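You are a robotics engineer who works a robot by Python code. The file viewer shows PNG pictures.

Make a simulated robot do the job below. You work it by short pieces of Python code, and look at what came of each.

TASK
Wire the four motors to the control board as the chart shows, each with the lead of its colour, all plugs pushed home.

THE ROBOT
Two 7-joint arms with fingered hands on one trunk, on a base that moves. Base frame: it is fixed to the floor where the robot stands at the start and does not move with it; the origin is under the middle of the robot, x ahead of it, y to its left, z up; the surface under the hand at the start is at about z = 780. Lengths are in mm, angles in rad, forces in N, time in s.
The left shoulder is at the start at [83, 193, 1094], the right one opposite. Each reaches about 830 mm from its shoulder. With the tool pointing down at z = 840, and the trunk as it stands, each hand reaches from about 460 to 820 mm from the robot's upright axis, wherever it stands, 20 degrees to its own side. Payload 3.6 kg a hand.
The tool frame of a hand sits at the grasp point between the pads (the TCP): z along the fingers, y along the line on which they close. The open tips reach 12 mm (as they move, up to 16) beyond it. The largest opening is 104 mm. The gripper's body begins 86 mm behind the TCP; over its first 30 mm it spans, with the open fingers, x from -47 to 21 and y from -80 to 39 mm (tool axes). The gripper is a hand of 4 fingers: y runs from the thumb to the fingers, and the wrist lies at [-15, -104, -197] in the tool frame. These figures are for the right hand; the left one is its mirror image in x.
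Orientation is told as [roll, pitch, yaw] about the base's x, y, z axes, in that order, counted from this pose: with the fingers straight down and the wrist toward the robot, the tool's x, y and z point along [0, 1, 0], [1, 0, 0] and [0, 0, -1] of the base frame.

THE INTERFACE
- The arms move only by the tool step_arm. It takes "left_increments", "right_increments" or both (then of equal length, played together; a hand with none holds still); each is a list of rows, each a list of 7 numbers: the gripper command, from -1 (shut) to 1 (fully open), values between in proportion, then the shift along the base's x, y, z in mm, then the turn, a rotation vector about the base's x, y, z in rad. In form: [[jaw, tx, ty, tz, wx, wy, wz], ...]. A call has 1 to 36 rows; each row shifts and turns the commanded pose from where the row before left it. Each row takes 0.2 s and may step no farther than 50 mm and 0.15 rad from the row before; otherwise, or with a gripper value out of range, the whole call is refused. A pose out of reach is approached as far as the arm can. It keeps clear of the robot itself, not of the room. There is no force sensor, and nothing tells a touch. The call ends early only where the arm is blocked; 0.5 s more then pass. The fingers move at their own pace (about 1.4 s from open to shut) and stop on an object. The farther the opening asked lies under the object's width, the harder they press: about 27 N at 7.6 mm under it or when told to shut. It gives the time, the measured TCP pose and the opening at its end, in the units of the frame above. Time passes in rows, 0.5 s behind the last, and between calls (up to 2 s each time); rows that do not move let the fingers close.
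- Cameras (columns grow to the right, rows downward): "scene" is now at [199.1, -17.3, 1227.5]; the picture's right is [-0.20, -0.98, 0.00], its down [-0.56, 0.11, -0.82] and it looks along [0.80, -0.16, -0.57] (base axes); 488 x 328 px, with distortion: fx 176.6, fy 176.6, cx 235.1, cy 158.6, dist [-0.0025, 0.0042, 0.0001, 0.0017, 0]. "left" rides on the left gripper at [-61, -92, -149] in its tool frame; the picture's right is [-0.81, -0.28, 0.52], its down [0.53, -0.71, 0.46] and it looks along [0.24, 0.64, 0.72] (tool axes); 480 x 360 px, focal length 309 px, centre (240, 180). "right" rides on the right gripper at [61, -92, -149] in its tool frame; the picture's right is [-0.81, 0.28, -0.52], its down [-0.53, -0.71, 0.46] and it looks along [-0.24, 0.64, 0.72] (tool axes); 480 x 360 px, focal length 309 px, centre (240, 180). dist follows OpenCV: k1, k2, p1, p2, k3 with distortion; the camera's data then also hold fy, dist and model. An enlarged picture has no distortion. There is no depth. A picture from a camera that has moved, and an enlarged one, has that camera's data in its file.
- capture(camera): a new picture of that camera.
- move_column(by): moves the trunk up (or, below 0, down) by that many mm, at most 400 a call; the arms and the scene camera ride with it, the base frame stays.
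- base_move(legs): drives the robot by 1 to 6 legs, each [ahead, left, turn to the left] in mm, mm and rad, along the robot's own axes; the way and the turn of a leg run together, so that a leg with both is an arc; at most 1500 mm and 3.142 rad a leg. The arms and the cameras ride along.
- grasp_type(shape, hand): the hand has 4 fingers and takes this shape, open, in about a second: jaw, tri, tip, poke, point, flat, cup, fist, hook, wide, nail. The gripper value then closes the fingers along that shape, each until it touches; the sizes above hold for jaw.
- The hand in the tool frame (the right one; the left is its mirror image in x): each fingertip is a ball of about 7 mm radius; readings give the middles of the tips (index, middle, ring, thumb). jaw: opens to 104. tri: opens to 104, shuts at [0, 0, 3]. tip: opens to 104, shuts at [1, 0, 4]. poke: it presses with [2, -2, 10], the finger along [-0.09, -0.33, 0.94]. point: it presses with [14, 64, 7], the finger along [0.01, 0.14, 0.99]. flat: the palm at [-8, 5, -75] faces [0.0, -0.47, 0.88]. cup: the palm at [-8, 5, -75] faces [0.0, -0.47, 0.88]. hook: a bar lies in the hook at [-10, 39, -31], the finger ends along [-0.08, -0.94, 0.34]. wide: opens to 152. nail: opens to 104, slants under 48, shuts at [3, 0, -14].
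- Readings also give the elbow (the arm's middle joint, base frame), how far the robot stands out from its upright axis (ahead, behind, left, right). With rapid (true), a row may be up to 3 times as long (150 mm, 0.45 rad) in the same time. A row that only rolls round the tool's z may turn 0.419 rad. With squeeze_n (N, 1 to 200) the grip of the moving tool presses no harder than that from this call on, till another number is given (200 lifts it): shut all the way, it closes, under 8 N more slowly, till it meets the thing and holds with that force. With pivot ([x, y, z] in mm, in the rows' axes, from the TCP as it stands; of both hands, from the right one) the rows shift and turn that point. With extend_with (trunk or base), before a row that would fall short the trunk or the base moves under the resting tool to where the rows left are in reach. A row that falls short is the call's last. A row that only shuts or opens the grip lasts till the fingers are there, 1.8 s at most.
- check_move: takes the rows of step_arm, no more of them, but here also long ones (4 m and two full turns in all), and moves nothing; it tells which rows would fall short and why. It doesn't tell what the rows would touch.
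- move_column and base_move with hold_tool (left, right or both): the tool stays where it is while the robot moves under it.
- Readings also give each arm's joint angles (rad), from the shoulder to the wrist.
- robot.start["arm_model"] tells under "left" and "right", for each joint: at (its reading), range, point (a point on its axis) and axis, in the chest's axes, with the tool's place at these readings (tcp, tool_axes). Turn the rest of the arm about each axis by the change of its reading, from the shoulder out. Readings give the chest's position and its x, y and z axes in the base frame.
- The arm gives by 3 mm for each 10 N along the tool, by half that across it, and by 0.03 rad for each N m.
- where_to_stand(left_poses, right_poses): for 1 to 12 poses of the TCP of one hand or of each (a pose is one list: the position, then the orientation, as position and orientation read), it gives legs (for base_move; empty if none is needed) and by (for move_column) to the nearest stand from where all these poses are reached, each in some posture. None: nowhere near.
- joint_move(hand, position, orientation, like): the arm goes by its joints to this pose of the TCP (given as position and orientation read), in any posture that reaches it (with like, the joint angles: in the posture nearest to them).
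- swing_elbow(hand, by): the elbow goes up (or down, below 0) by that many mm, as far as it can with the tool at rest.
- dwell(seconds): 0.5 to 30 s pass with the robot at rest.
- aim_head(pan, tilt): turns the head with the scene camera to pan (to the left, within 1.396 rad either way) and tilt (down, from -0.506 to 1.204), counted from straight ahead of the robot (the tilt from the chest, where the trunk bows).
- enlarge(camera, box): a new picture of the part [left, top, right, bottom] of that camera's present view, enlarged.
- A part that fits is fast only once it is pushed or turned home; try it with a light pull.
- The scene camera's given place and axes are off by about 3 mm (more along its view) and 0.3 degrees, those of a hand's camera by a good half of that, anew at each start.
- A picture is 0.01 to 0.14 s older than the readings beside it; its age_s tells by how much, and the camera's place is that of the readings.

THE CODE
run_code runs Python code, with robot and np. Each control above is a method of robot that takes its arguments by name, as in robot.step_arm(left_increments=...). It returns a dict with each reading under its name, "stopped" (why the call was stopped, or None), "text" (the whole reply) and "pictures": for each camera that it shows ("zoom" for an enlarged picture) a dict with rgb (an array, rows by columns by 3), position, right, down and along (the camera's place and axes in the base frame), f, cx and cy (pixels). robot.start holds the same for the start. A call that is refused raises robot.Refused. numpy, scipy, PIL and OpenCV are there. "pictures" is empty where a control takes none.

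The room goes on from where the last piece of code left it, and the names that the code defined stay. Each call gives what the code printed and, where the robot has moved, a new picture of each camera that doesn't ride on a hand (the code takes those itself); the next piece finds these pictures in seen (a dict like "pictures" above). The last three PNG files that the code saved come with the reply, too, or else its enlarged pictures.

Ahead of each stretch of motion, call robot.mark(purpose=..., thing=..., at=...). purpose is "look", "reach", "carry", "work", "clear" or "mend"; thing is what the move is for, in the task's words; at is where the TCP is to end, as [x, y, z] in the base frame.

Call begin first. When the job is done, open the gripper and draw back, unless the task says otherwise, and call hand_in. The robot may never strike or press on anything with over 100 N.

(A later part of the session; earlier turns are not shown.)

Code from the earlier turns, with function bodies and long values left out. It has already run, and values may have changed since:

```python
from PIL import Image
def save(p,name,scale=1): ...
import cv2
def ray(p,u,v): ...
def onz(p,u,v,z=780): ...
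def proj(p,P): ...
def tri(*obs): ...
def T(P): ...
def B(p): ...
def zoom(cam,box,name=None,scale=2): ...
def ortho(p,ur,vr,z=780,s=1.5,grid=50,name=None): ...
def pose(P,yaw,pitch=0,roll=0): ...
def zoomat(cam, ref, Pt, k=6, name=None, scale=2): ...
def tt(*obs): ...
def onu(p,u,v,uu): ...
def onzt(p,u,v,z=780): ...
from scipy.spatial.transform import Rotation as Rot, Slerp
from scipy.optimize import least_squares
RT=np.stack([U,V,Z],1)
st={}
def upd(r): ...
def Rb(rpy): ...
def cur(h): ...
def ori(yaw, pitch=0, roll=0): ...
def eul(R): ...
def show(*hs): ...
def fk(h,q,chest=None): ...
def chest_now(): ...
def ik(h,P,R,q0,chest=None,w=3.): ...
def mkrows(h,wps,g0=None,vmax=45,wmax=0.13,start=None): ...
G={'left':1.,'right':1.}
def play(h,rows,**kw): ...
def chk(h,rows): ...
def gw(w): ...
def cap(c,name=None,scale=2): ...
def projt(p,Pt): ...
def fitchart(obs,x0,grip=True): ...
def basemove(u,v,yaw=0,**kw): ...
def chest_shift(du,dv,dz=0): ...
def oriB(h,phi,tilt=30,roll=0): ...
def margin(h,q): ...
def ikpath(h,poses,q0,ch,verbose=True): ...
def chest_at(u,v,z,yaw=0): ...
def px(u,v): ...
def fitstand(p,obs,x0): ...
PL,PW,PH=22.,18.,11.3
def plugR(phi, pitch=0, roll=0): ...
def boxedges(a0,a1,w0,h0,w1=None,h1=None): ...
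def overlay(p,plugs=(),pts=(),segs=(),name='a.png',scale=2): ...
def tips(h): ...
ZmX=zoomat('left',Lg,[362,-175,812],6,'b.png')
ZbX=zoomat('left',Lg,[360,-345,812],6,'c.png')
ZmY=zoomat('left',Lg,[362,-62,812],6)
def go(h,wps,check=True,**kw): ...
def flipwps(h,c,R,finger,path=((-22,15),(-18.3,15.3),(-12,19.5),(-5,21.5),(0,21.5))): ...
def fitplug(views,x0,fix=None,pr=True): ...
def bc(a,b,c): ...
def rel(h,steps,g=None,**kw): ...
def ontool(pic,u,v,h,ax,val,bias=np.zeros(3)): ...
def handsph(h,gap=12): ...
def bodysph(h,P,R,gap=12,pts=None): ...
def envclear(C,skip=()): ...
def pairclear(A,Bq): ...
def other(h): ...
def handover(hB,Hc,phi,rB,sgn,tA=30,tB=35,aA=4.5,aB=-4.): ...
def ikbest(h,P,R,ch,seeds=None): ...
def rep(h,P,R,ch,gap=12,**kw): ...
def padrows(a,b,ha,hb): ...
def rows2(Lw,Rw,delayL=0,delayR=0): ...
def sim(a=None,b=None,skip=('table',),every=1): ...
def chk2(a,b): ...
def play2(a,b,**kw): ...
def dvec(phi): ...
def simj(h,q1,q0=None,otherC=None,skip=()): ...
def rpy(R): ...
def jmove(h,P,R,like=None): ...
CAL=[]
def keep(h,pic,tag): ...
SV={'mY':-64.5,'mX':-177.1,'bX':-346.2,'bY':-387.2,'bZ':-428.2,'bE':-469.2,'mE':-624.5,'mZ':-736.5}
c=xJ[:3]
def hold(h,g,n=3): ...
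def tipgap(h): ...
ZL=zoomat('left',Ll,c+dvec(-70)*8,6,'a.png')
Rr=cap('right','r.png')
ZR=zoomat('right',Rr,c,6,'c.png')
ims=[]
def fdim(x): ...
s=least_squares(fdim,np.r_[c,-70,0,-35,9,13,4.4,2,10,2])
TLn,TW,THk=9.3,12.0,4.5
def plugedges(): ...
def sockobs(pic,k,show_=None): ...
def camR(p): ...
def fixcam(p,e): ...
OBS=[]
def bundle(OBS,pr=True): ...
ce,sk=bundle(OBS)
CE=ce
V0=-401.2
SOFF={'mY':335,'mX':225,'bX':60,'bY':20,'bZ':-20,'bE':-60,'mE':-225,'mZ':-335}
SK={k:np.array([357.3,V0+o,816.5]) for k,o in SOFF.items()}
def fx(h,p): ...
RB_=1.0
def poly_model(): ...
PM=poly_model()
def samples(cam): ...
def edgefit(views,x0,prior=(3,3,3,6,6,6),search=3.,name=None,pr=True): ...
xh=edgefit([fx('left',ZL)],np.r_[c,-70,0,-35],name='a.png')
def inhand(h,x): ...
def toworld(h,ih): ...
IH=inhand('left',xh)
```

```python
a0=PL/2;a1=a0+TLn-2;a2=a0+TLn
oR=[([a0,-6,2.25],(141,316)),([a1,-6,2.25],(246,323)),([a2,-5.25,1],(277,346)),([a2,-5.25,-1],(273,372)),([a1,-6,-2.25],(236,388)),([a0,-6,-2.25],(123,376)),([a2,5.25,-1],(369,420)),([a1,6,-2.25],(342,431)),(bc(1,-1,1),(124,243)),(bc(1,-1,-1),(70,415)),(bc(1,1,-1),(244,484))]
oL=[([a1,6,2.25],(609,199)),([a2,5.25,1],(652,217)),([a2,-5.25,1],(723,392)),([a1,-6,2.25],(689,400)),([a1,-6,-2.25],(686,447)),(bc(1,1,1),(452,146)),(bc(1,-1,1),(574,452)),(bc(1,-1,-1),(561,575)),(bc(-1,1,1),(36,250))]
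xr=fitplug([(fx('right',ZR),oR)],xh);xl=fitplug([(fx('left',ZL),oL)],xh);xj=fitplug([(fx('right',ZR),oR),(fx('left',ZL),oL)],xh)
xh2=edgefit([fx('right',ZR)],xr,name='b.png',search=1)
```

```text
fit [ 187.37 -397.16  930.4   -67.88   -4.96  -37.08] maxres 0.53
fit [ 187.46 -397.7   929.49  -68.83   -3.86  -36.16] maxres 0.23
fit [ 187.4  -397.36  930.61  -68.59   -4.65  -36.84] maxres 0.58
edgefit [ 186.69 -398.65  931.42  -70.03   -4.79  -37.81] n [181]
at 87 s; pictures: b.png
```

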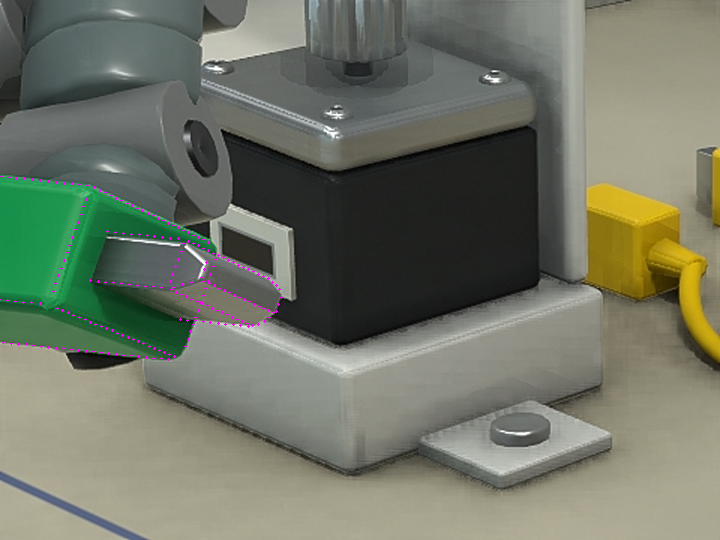

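```python
IH=inhand('left',xj)
def handfor(ih,c,phi=0,pitch=0,roll=0):
    R=plugR(phi,pitch,roll)@ih[1].T;return np.array(c,float)-R@ih[0],R
def pre(k,gap): return SK[k]-[PL/2+TLn+gap,0,0]
P1,R1=handfor(IH,pre('bX',10));print(P1,eul(R1))
a=mkrows('left',[(P1+[-35,-5,30],R1,-1,30),(P1,R1,-1,14)]);sim(a,None)
t=robot.check_move(left_increments=a)['text'];print(t[:250])
robot.mark(purpose='carry',thing='plug of the green lead to socket X of the board',at=list(B(P1)))
if 'short' not in t:play('left',a);show()
Ll=cap('left','l.png');Rr=cap('right','r.png')
ZL=zoomat('left',Ll,SK['bX']-[14,0,0],4,'a.png')
```

```text
[ 323.81 -340.65  820.6 ] [ 91.41  -1.94 -30.54]
sim 15 {'pair': (81.8, (26, 0), 13), 'left': (28.8, 'board', 7, 14), 'right': (183.3, 'pulE', 0, 0)} ikerr {'left': np.float64(0.0), 'right': 0}
    left [ 1.    0.12 -0.73  1.48 -0.42 -1.85  2.25] elb [ -10. -274.  936.]
    right [ 1.14  1.33 -1.23  2.38 -0.27 -0.47  1.92] elb [-110. -975. 1121.]
every row is in reach
left fingertips at the last pose, as now bent (base frame): [[803.0, -188.0, 817.0], [762.0, -186.0, 866.0], [744.0, -181.0, 864.0], [791.0, -212.0, 817.0]]
left p [ 323.99 -339.58  819.2 ] ypr [ 91.21  -2.01 -30.37] w 9.2 q [1.499, 0.356, -1.522, 1.466, 0.386, -1.854, 2.854] elb [  71.67 -209.57 1043.  ]
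right p [ 191.58 -600.89  958.8 ] ypr [ 10.26 -30.42  29.97] w 31.2 q [1.133, 1.332, -1.227, 2.382, -0.281, -0.469, 1.918] elb [-107.9 -972.4 1123.1]
base [-253.49 -486.03] 0.016 chest [-205.63 -487.79 1202.7 ] pitch 0.412 stopped None t 90.7
at 91 s; pictures: scene, l.png, r.png, a.png
```

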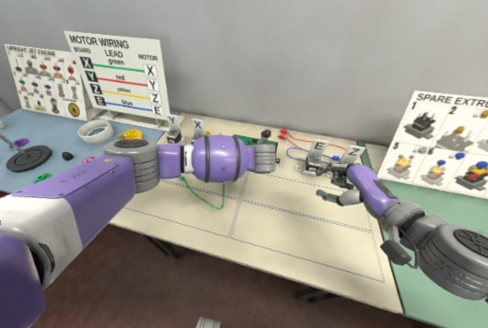

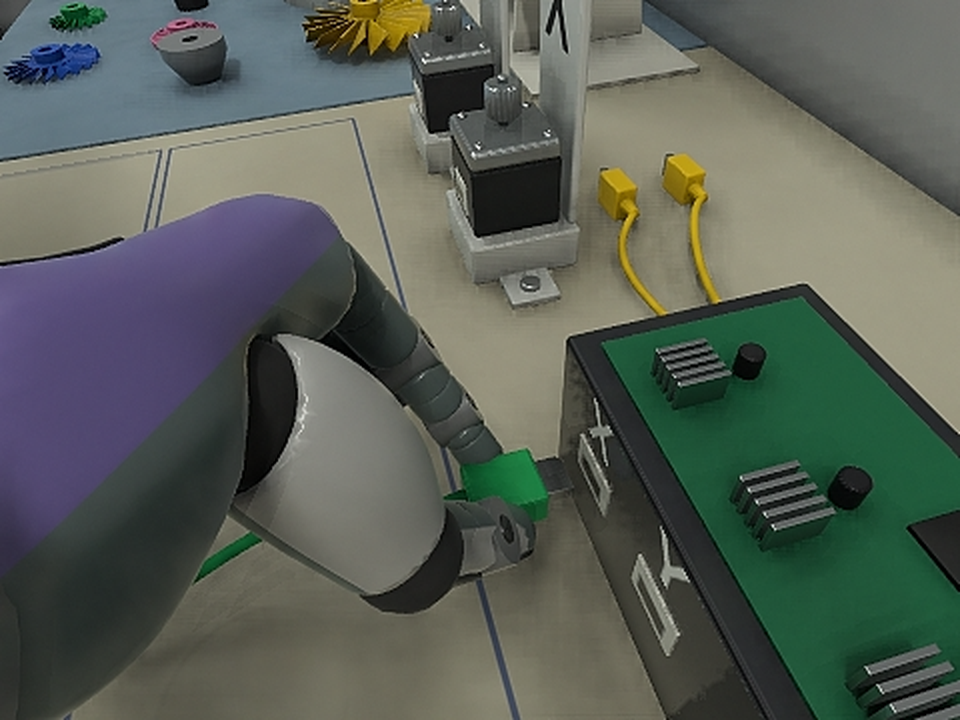

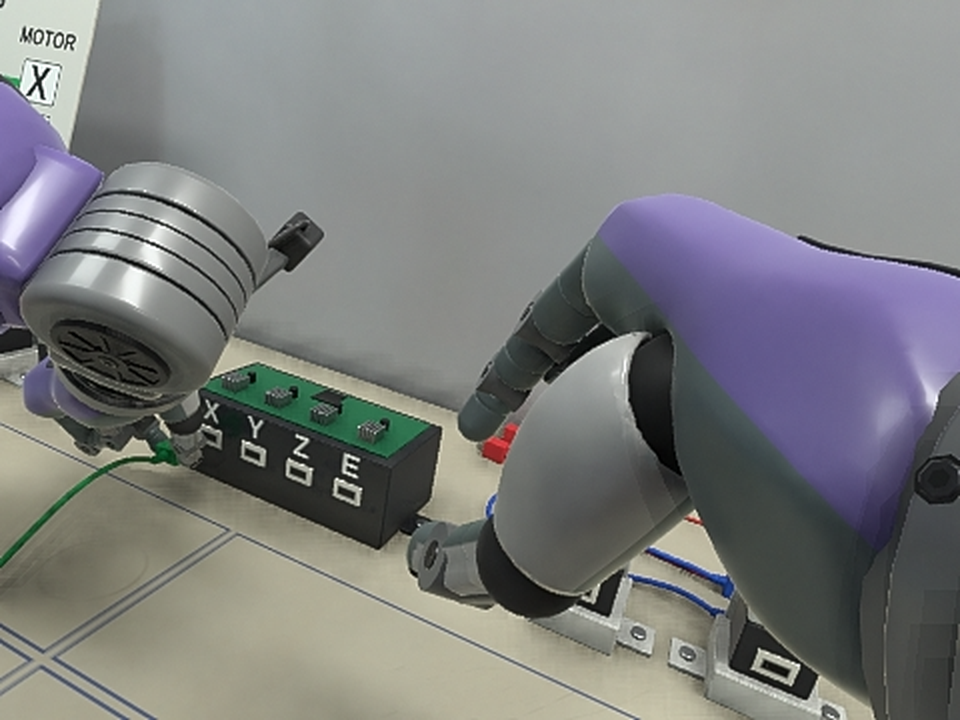

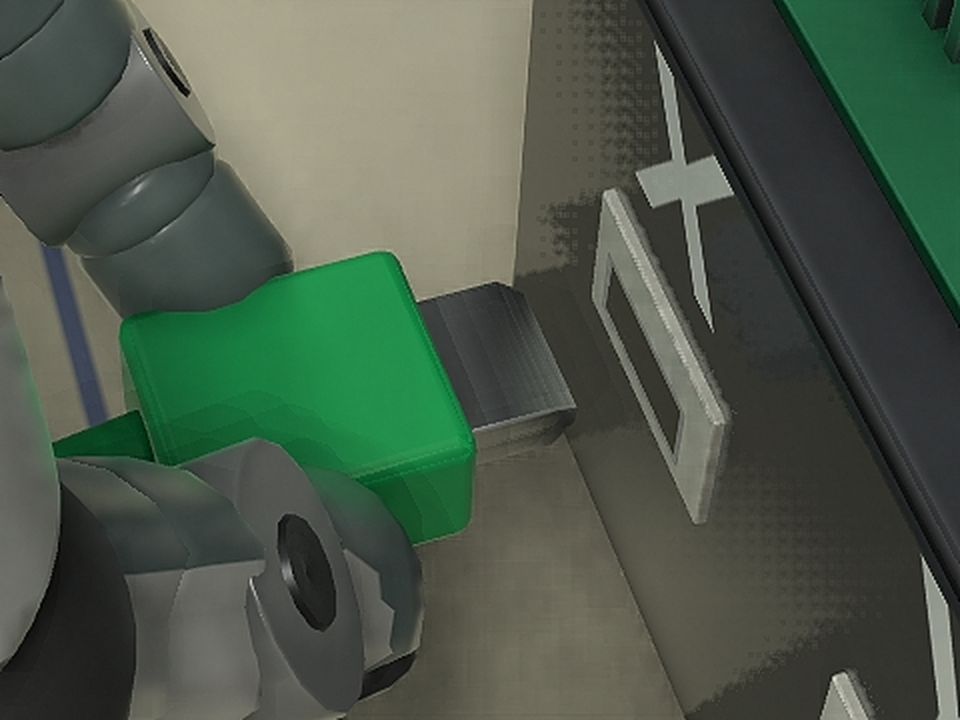

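```python
def sockfind(pic,k):
    best=None;s0=SK[k].copy()
    for du in(0,-1.2,1.2,-2.4,2.4,-3.6,3.6):
        SK[k]=s0+[du,0,0];uv,sc,P=sockobs(pic,k);dd=np.linalg.norm(P-s0)
        if sc>.8 and(best is None or dd<best[3]):best=(uv,sc,P,dd)
    SK[k]=s0;return best
def sockshift(h,ref,keys,extra=()):
    ob=[]
    for k in keys:
        pic=fx(h,zoomat(h,ref,SK[k],6));b=sockfind(pic,k)
        if b is None:print('no',k);continue
        ob.append((pic,SK[k],b[0]));print(k,round(b[1],2),b[2]-SK[k],end=' | ')
    ob+=list(extra)
    def f(t):
        return np.r_[np.concatenate([(projt(p,P+t)-uv)*np.linalg.norm(B(P)-p['position'])/p['f']/.08 for p,P,uv in ob]),t/1.5]
    s=least_squares(f,np.zeros(3));print('shift',s.x,'sd',np.sqrt(np.diag(np.linalg.inv(s.jac.T@s.jac))),'res',np.abs(s.fun[:-3]).max()*.08);return s.x
def heldfit(h,ref,ih,name=None,prior=(1,1,1,3,3,3),search=1.5):
    x0=toworld(h,ih);pic=fx(h,zoomat(h,ref,x0[:3]+plugR(*x0[3:])[:,0]*5,6));x=edgefit([pic],x0,prior=prior,search=search,name=name);print('   was',x0);return x
def tipof(x):return x[:3]+plugR(*x[3:])[:,0]*(PL/2+TLn)
xp=heldfit('left',Ll,IH,'a.png')
tL=sockshift('left',Ll,['bX','bY'])
print('tip - socket',tipof(xp)-(SK['bX']+tL))
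tR=sockshift('right',Rr,['bY','bZ','bE'])
ZR=fx('right',zoomat('right',Rr,xp[:3],6));xq=np.r_[xp[:3]-tL+tR,xp[3:]];overlay(ZR,[(xq[:3],plugR(*xq[3:]))],[SK['bX']+tR],name='b.png')
ZY=fx('left',zoomat('left',Ll,SK['bX'],6))
def rectseg(c,w,h_):
    q=[c+[0,s*w/2,t*h_/2] for s,t in((1,1),(1,-1),(-1,-1),(-1,1))];return [(q[i],q[(i+1)%4]) for i in range(4)]
overlay(ZY,[(xp[:3],plugR(*xp[3:]))],segs=rectseg(SK['bX']+tL,13.6,5.8)+rectseg(SK['bX']+tL,21.4,14.4),name='c.png')
```

```text
edgefit [ 327.71 -340.34  814.81    1.7     1.71   -0.6 ] n [160]
   was [ 327.17 -340.13  815.09   -0.19    0.18    0.06]
bX 0.91 [-2.4  -0.15 -3.05] | bY 0.9 [-2.4  -1.15 -2.55] | shift [-3.33 -2.03  0.19] sd [0.14 0.18 0.41] res 0.08868683461116117
tip - socket [-5.97  3.49 -2.49]
bY 0.98 [0.   0.75 0.15] | bZ 0.98 [0.   0.65 0.25] | bE 0.98 [0.   0.55 0.35] | shift [-0.49  0.3   0.61] sd [0.44 0.31 0.32] res 0.07914542342255171
at 91 s; pictures: a.png, b.png, c.png
```

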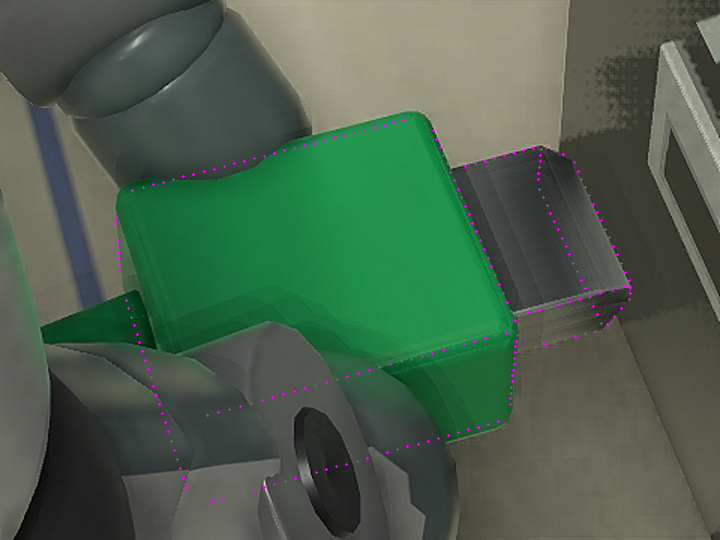

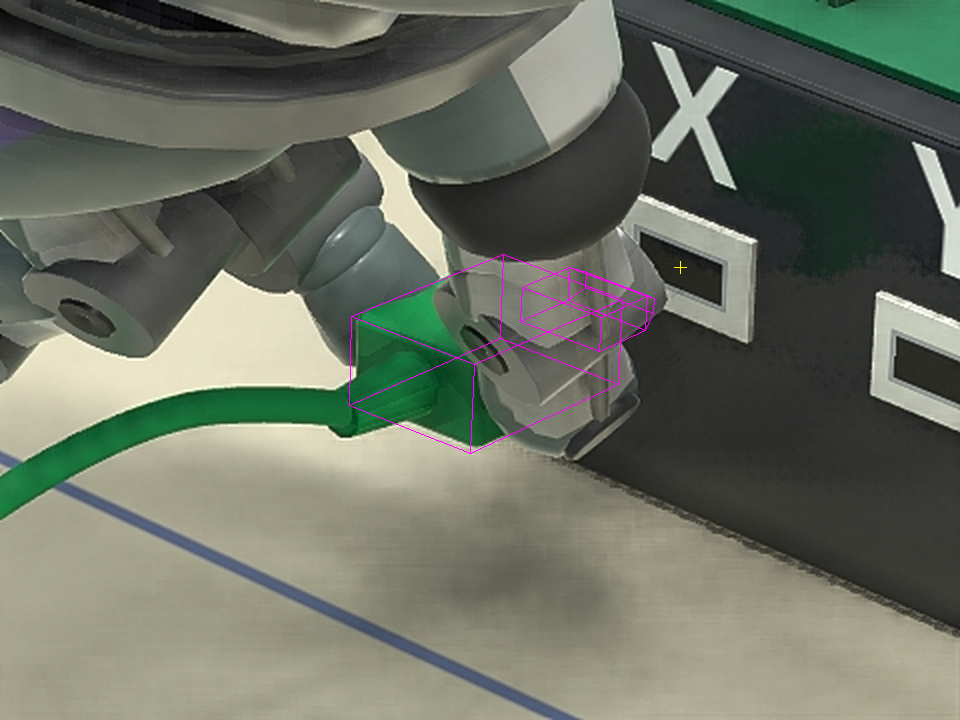

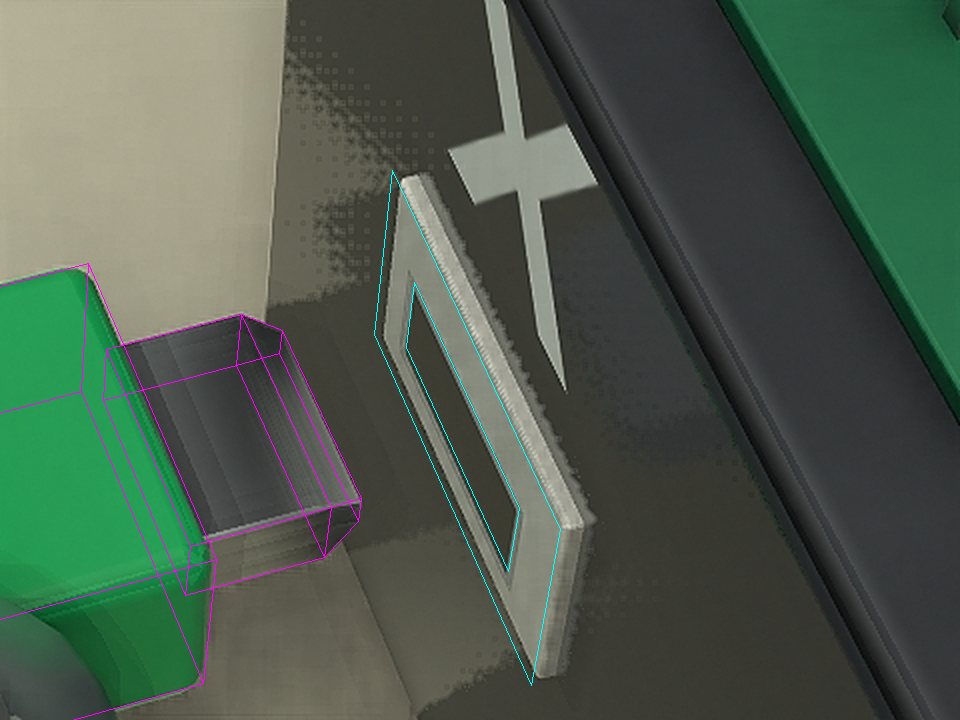

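```python
def nudge(h,d,ypr=(0,0,0),about=None,n=2):
    p,R=cur(h);Rd=plugR(*ypr);about=p if about is None else about
    dp=np.array(d,float)+(Rd@(p-about)-(p-about));rv=Rot.from_matrix(Rd).as_rotvec()
    return play(h,[[float(G[h])]+list(map(float,RT@dp/n))+list(map(float,RT@rv/n))]*n)
robot.mark(purpose='carry',thing='plug of the green lead to socket X of the board',at=list(B(cur('left')[0]+[3.5,-3.5,2.5])))
IH=inhand('left',np.r_[xp[:3],1.3,1.0,-.3])
nudge('left',[3.5,-3.5,2.4],(-1.3,-1,0.3),tipof(xp));show('left')
def measure(h,k,keys,ih,second=None):
    ref=cap(h);xp=heldfit(h,ref,ih);t=sockshift(h,ref,keys);e=tipof(xp)-(SK[k]+t);print('tip - socket',e)
    Zp=fx(h,zoomat(h,ref,SK[k]-[10,0,0],5));overlay(Zp,[(xp[:3],plugR(*xp[3:]))],segs=rectseg(SK[k]+t,13.6,5.8),name='a.png')
    if second:
        o=other(h);r2=cap(o);t2=sockshift(o,r2,second);Z2=fx(o,zoomat(o,r2,xp[:3],6));overlay(Z2,[(xp[:3]-t+t2,plugR(*xp[3:]))],[SK[k]+t2],name='b.png')
    return xp,t,e
xp,tL,e=measure('left','bX',['bX','bY'],IH,['bY','bZ','bE'])
```

```text
left p [ 329.03 -342.46  822.6 ] ypr [ 90.01  -2.23 -31.05] w 9.2 q [1.503, 0.356, -1.527, 1.471, 0.37, -1.843, 2.847] elb [  71.67 -209.57 1043.  ]
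base [-253.49 -486.03] 0.016 chest [-205.63 -487.79 1202.7 ] pitch 0.412 stopped None t 91.5
edgefit [ 330.71 -343.2   818.25    0.      0.32   -0.31] n [162]
   was [ 332.78 -343.29  818.25    0.07    0.31   -0.07]
bX 0.89 [-2.4   0.25 -2.25] | bY 0.91 [-2.4  -0.95 -1.95] | shift [-3.64 -2.21  1.84] sd [0.14 0.19 0.41] res 0.06783236114143344
tip - socket [-2.64  0.21 -0.2 ]
bY 0.98 [0.   0.65 0.15] | bZ 0.98 [0.   0.55 0.25] | bE 0.98 [0.   0.45 0.35] | shift [-0.48  0.2   0.6 ] sd [0.44 0.31 0.32] res 0.0788389558643075
at 92 s; pictures: scene, a.png, b.png
```

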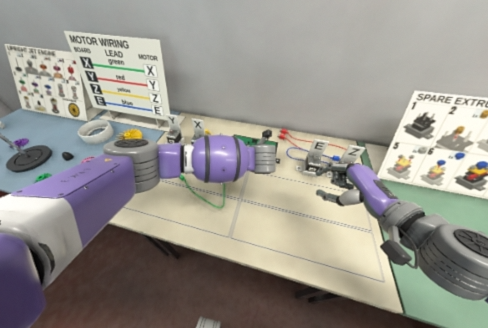

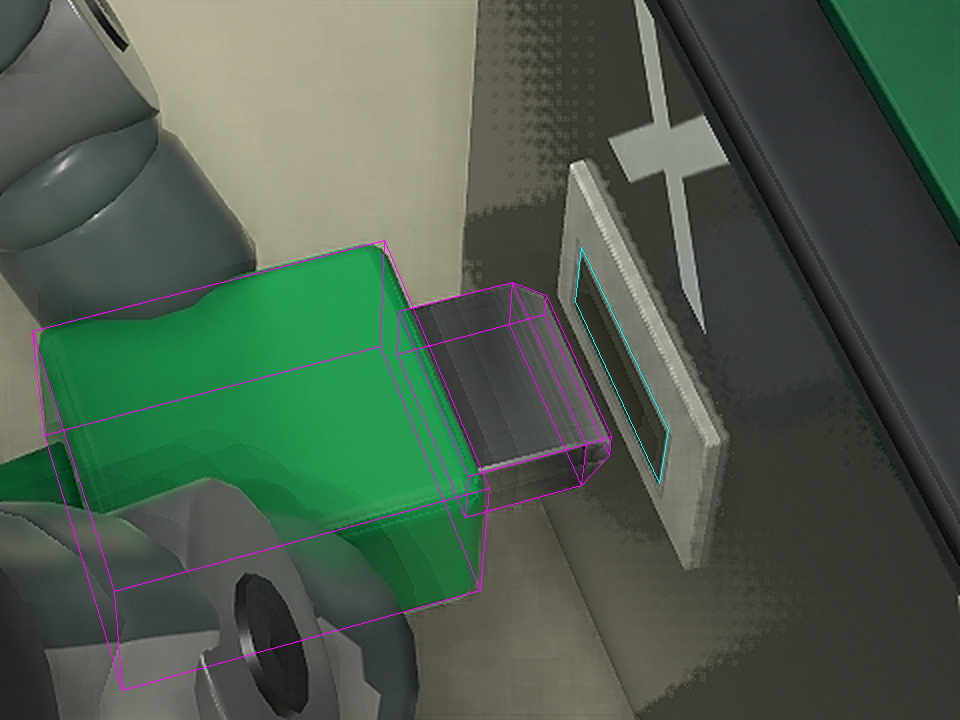

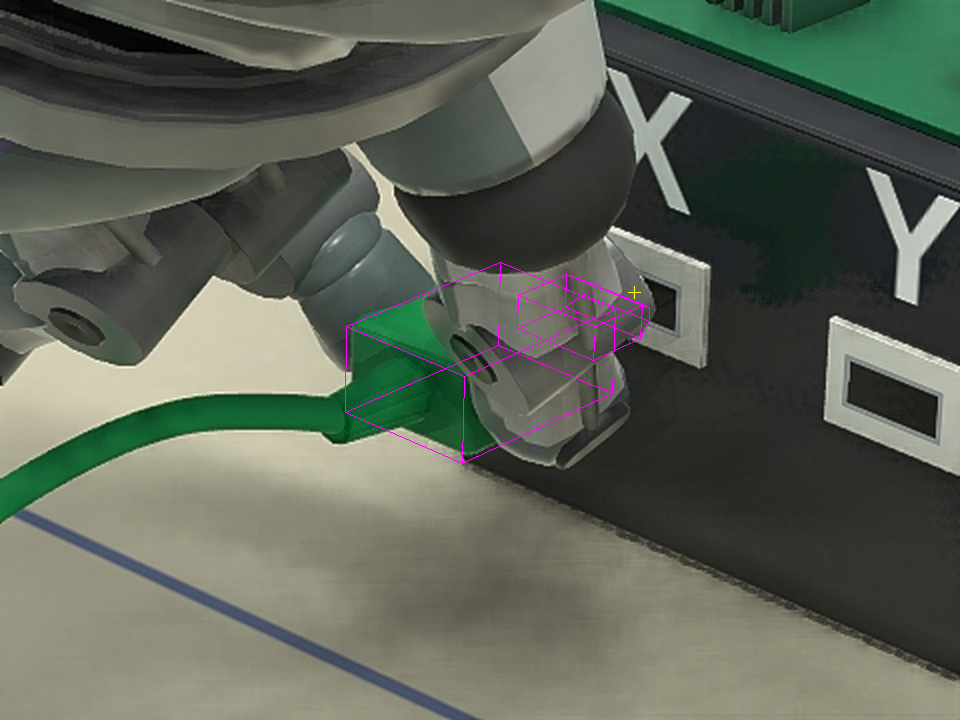

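```python
def incam(pic,x):
    R=RT.T@camR(pic);return R.T@(x[:3]-T(pic['position'])),R.T@plugR(*x[3:])
def fromcam(pic,ic):
    R=RT.T@camR(pic);return np.r_[T(pic['position'])+R@ic[0],Rot.from_matrix(R@ic[1]).as_euler('xyz',degrees=True)[::-1]]
IC=incam(fx('left',cap('left')),xp)
def measure(h,k,keys,ic,second=None,search=2.,prior=(1,1,1,3,3,3)):
    ref=cap(h);x0=fromcam(fx(h,ref),ic);pic=fx(h,zoomat(h,ref,x0[:3]+plugR(*x0[3:])[:,0]*5,6));xp=edgefit([pic],x0,prior=prior,search=search);print('   slip in hand',xp-x0)
    t=sockshift(h,ref,keys);e=tipof(xp)-(SK[k]+t);print('tip - socket',e)
    Zp=fx(h,zoomat(h,ref,xp[:3]+[12,0,0],5));overlay(Zp,[(xp[:3],plugR(*xp[3:]))],segs=rectseg(SK[k]+t,13.6,5.8),name='a.png')
    if second:
        o=other(h);r2=cap(o);t2=sockshift(o,r2,second);Z2=fx(o,zoomat(o,r2,xp[:3],6));overlay(Z2,[(xp[:3]-t+t2,plugR(*xp[3:]))],[SK[k]+t2],name='b.png')
    return xp,t,e
robot.mark(purpose='work',thing='plug of the green lead into socket X of the board',at=list(B(cur('left')[0]+[12,0,0])))
rel('left',[[2,-.2,.15]]+[[2,0,0]]*5);show('left');print(st['left_fingertips'])
xp,tL,e=measure('left','bX',['bY'],IC,['bY','bZ','bE'])
Ll=cap('left');zoomat('left',Ll,SK['bX']-[8,0,0],6,'c.png')
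```

```text
left p [ 336.9  -341.43  822.7 ] ypr [ 90.01  -2.35 -30.83] w 9.1 q [1.508, 0.337, -1.52, 1.422, 0.372, -1.822, 2.824] elb [  74.21 -216.43 1045.8 ]
base [-253.49 -486.03] 0.016 chest [-205.97 -486.3  1202.6 ] pitch 0.412 stopped None t 93.0
[[-1.3, 12.6, 3.9], [7.8, -2.5, -57.6], [24.9, -3.7, -66.2], [1.6, -14.5, 2.2]]
edgefit [ 337.79 -342.65  817.22   -5.72   -1.26    1.41] n [166]
   slip in hand [-1.92  0.14  0.03 -6.03 -1.87  1.55]
bY 0.81 [-2.4  -1.55 -2.05] | shift [-2.59 -1.81 -1.28] sd [0.36 0.47 1.38] res 0.007012085616052103
tip - socket [ 3.27 -1.67  2.45]
bY 0.98 [ 0.   -0.65 -0.95] | bZ 0.98 [ 0.   -0.85 -0.75] | bE 0.98 [ 0.   -1.05 -0.55] | shift [-0.93 -1.52 -0.07] sd [0.44 0.31 0.32] res 0.15580608996920736
at 93 s; pictures: scene, a.png, b.png, c.png
```

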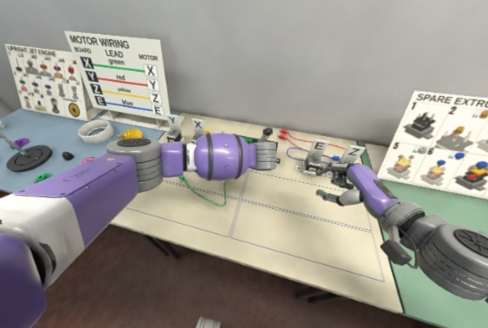

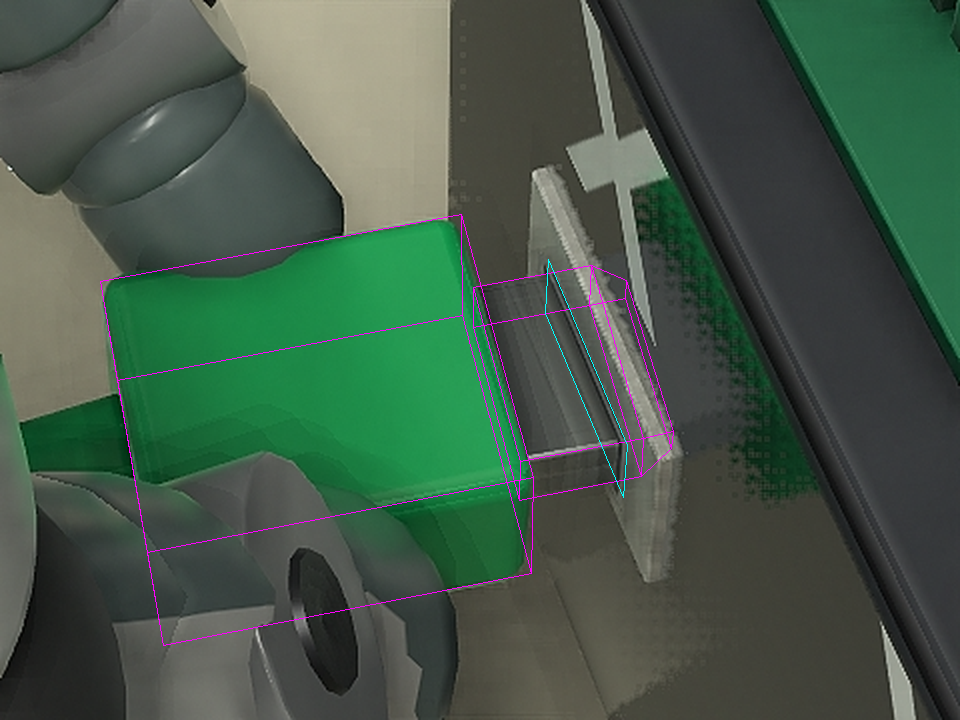

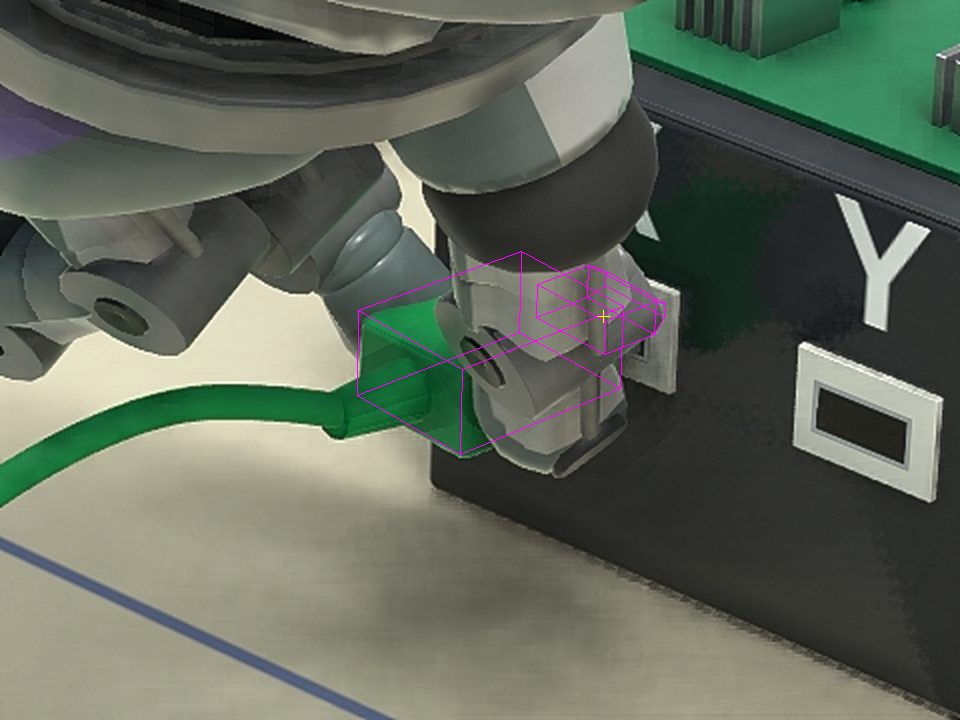

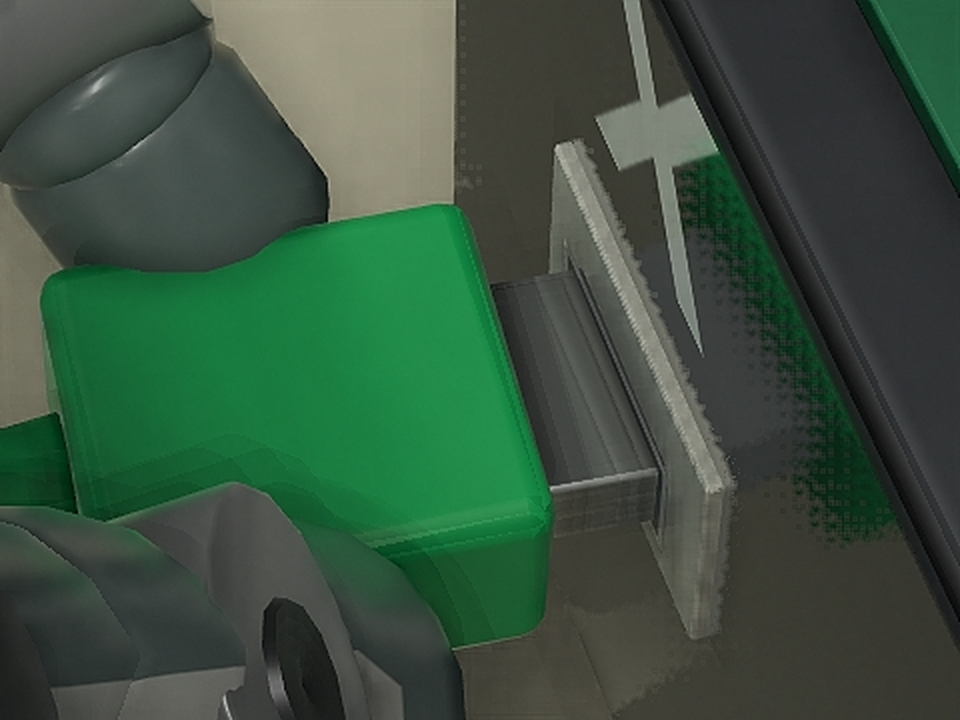

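```python
mouth=SK['bX']+[-3.4,-2.1,1]
nudge('left',[0,0,0],(4.5,0,0),mouth+[2,0,0],n=2);show('left')
xp,tL,e=measure('left','bX',['bY'],IC,prior=(2,2,1,8,4,4))
rel('left',[[1.3,0,0]]*3);show('left');print(st['left_fingertips'])
xp,tL,e=measure('left','bX',['bY'],IC,prior=(2,2,1,8,4,4),search=3)
Ll=cap('left');zoomat('left',Ll,SK['bX']-[8,0,0],6,'c.png')
```

```text
left p [ 337.45 -343.38  821.5 ] ypr [ 94.42  -2.46 -30.94] w 8.9 q [1.501, 0.293, -1.496, 1.358, 0.377, -1.862, 2.855] elb [  75.6  -228.97 1044.7 ]
base [-253.49 -486.03] 0.016 chest [-205.89 -486.48 1202.6 ] pitch 0.412 stopped None t 93.8
edgefit [ 338.29 -343.89  818.21   -2.23   -0.88    1.4 ] n [165]
   slip in hand [-2.07  0.32 -0.16 -6.82 -1.24  1.39]
no bY
Traceback (most recent call last):
  File "code63", line 4, in <module>
    xp,tL,e=measure('left','bX',['bY'],IC,prior=(2,2,1,8,4,4))
            ~~~~~~~^^^^^^^^^^^^^^^^^^^^^^^^^^^^^^^^^^^^^^^^^^^
  File "code62", line 9, in measure
    t=sockshift(h,ref,keys);e=tipof(xp)-(SK[k]+t);print('tip - socket',e)
  File "code60", line 17, in sockshift
    s=least_squares(f,np.zeros(3));print('shift',s.x,'sd',np.sqrt(np.diag(np.linalg.inv(s.jac.T@s.jac))),'res',np.abs(s.fun[:-3]).max()*.08);return s.x
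  File "code60", line 16, in f
    return np.r_[np.concatenate([(projt(p,P+t)-uv)*np.linalg.norm(B(P)-p['position'])/p['f']/.08 for p,P,uv in ob]),t/1.5]
                 ~~~~~~~~~~~~~~^^^^^^^^^^^^^^^^^^^^^^^^^^^^^^^^^^^^^^^^^^^^^^^^^^^^^^^^^^^^^^^^^^^^^^^^^^^^^^^^^^^^
ValueError: need at least one array to concatenate
at 94 s; pictures: scene, 268_zoom.png, 269_zoom.png
```

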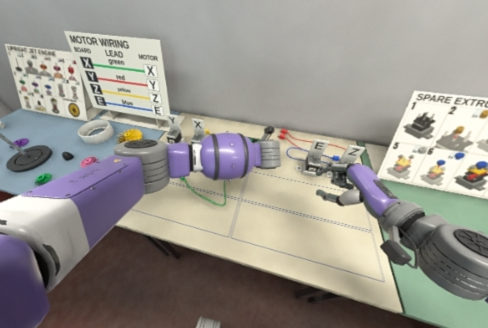

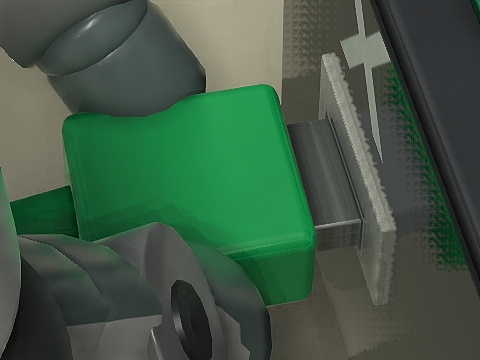

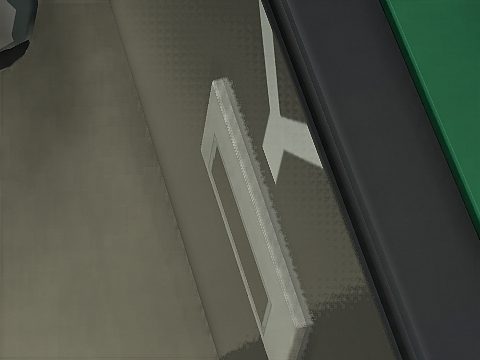

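```python
def look(h,ic,name='a.png',search=3.,prior=(2,2,1,8,4,4)):
    ref=cap(h);x0=fromcam(fx(h,ref),ic);pic=fx(h,zoomat(h,ref,x0[:3]+plugR(*x0[3:])[:,0]*7,6,name));xp=edgefit([pic],x0,prior=prior,search=search);print('   slip in hand',xp-x0,'tips',st[h+'_fingertips'][0],st[h+'_fingertips'][3]);return xp
rel('left',[[1.3,0,0]]*3);show('left')
xp=look('left',IC)
```

```text
left p [ 339.25 -343.22  822.  ] ypr [ 94.77  -2.35 -30.94] w 9.0 q [1.501, 0.284, -1.492, 1.342, 0.377, -1.859, 2.854] elb [  76.68 -229.91 1040.6 ]
base [-253.49 -486.03] 0.016 chest [-206.58 -486.9  1203.5 ] pitch 0.411 stopped None t 94.9
edgefit [ 339.63 -343.53  817.26   -1.87   -0.63    2.89] n [177]
   slip in hand [-2.44  0.67  0.22 -6.69 -0.96  2.85] tips [-1.6, 11.7, 5.1] [2.5, -13.9, 1.5]
at 95 s; pictures: scene, a.png
```

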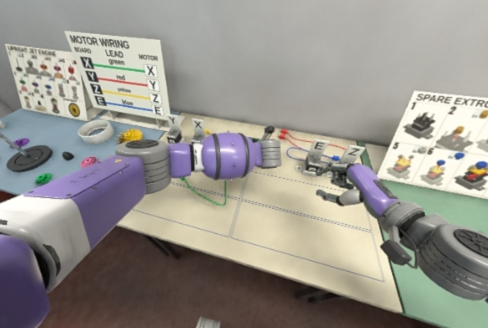

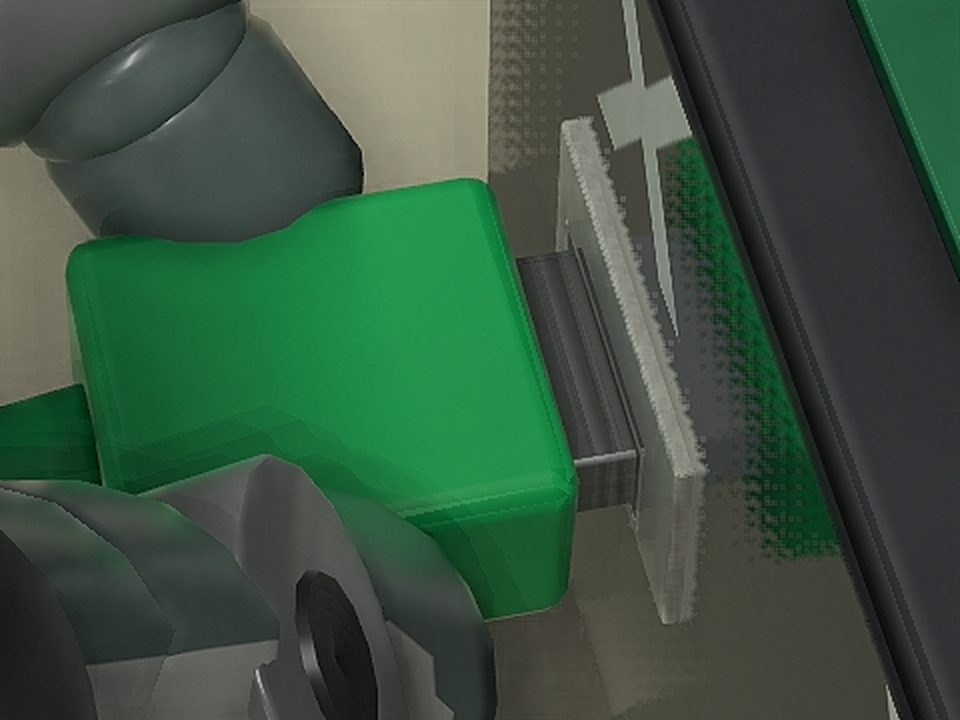

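```python
rel('left',[[1.2,0,0]]*3);show('left')
xp=look('left',IC)
```

```text
left p [ 342.9  -344.76  821.1 ] ypr [ 94.77  -2.35 -30.94] w 9.0 q [1.504, 0.278, -1.491, 1.323, 0.375, -1.848, 2.847] elb [  77.   -231.85 1042.  ]
base [-253.49 -486.03] 0.016 chest [-206.48 -486.86 1203.5 ] pitch 0.412 stopped None t 95.7
edgefit [ 343.94 -343.25  818.44    1.38   -0.96    2.82] n [165]
   slip in hand [-1.73  0.4   0.3  -3.51 -1.34  2.88] tips [-1.6, 11.7, 5.1] [1.6, -14.4, 1.8]
at 96 s; pictures: scene, a.png
```

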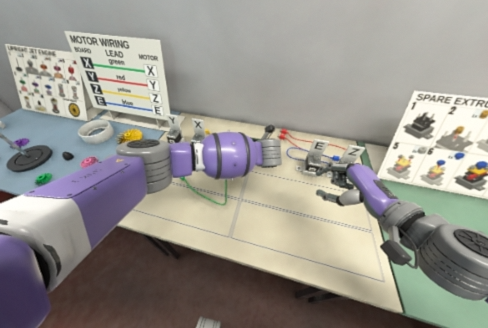

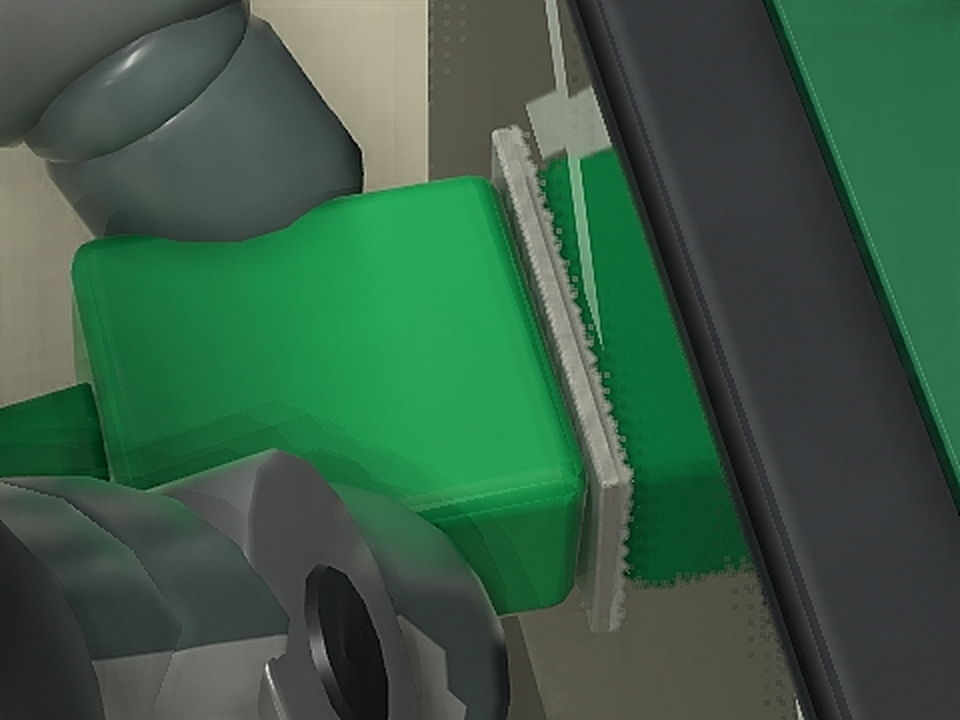

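```python
rel('left',[[.75,0,0]]*2);xp=look('left',IC,'a.png')
rel('left',[[-3.5,0,0]]*2+[[-2,0,0]]*2);show('left');xp=look('left',IC,'b.png')
```

```text
edgefit [ 345.26 -344.38  818.83    7.09    2.67   -0.16] n [151]
   slip in hand [-1.5  -0.44  0.27  2.26  2.29 -0.11] tips [-1.6, 11.7, 5.1] [1.6, -14.4, 1.8]
left p [ 340.67 -344.44  821.1 ] ypr [ 94.54  -2.29 -31.28] w 8.9 q [1.496, 0.29, -1.489, 1.353, 0.365, -1.859, 2.855] elb [  74.46 -230.59 1043.2 ]
base [-253.36 -486.08] 0.016 chest [-205.57 -487.43 1203.5 ] pitch 0.413 stopped None t 97.3
edgefit [ 342.32 -345.44  817.14    7.96    3.21   -0.08] n [146]
   slip in hand [0.49 0.43 0.18 3.3  3.18 0.13] tips [-1.6, 11.7, 5.1] [-1.8, -14.7, 2.4]
at 97 s; pictures: scene, a.png, b.png
```

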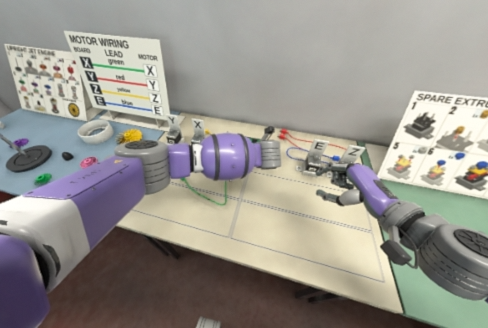

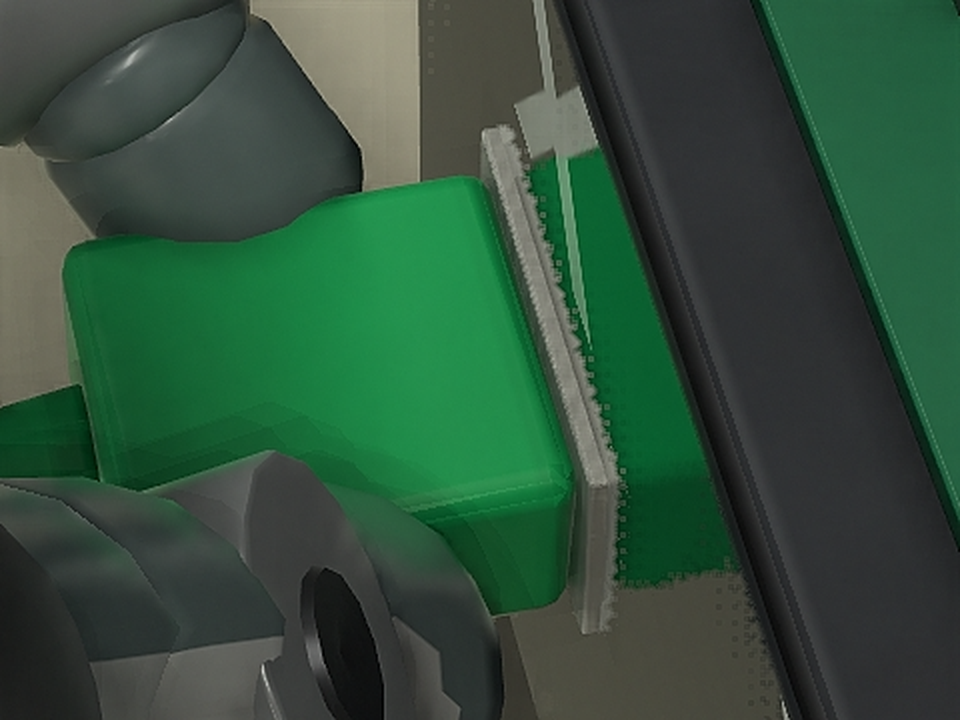

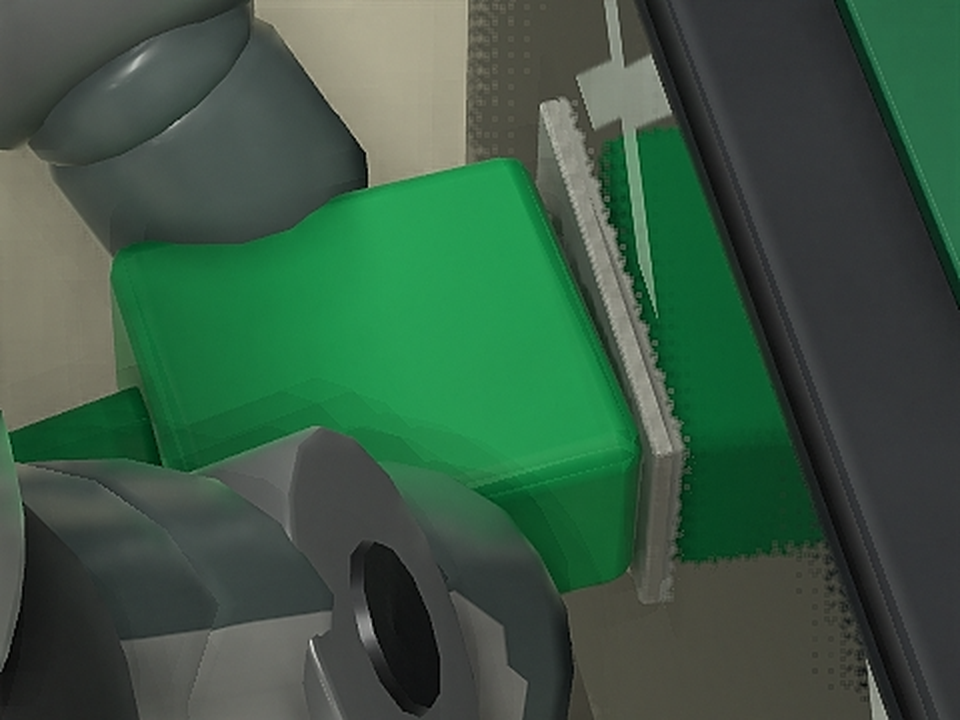

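```python
nudge('left',[5,0,0],(-3,0,0),mouth+[2,0,0],n=3);xp=look('left',IC,'a.png')
robot.mark(purpose='clear',thing='plug of the green lead',at=list(B([270,-300,880])))
rows=[[-1,*map(float,RT@[-2.,0,0]),0,0,0]]+[[gw(30),0,0,0,0,0,0]]*4
play('left',rows);print(st['left_fingertips'])
p,R=cur('left');go('left',[(p-45*R[:,2],None,gw(34),15)])
Ll=cap('left','l.png');zoomat('left',Ll,SK['bX']-[10,0,0],6,'b.png');Rr=cap('right');zoomat('right',Rr,SK['bX']-[10,0,0],6,'c.png');show()
```

```text
edgefit [ 347.25 -343.04  817.75    1.2    -1.93    1.02] n [131]
   slip in hand [ 2.34  1.32  0.21 -0.31 -2.38  0.95] tips [-1.2, 12.4, 3.4] [-1.8, -14.7, 2.4]
[[-0.6, 23.2, 3.7], [9.0, -4.4, -48.4], [24.8, -7.7, -55.6], [0.0, -23.3, 2.6]]
left p [ 319.45 -347.    859.5 ] ypr [ 91.39  -2.23 -31.11] w 33.0 q [1.532, 0.372, -1.475, 1.576, 0.394, -1.97, 2.838] elb [  73.76 -204.24 1053.3 ]
right p [ 191.92 -601.17  957.6 ] ypr [ 10.26 -30.37  29.97] w 31.2 q [1.134, 1.333, -1.227, 2.384, -0.279, -0.469, 1.916] elb [-112.53 -975.03 1123.2 ]
base [-253.49 -486.03] 0.016 chest [-205.56 -486.23 1202.1 ] pitch 0.413 stopped None t 101.4
at 101 s; pictures: scene, l.png, b.png, c.png
```

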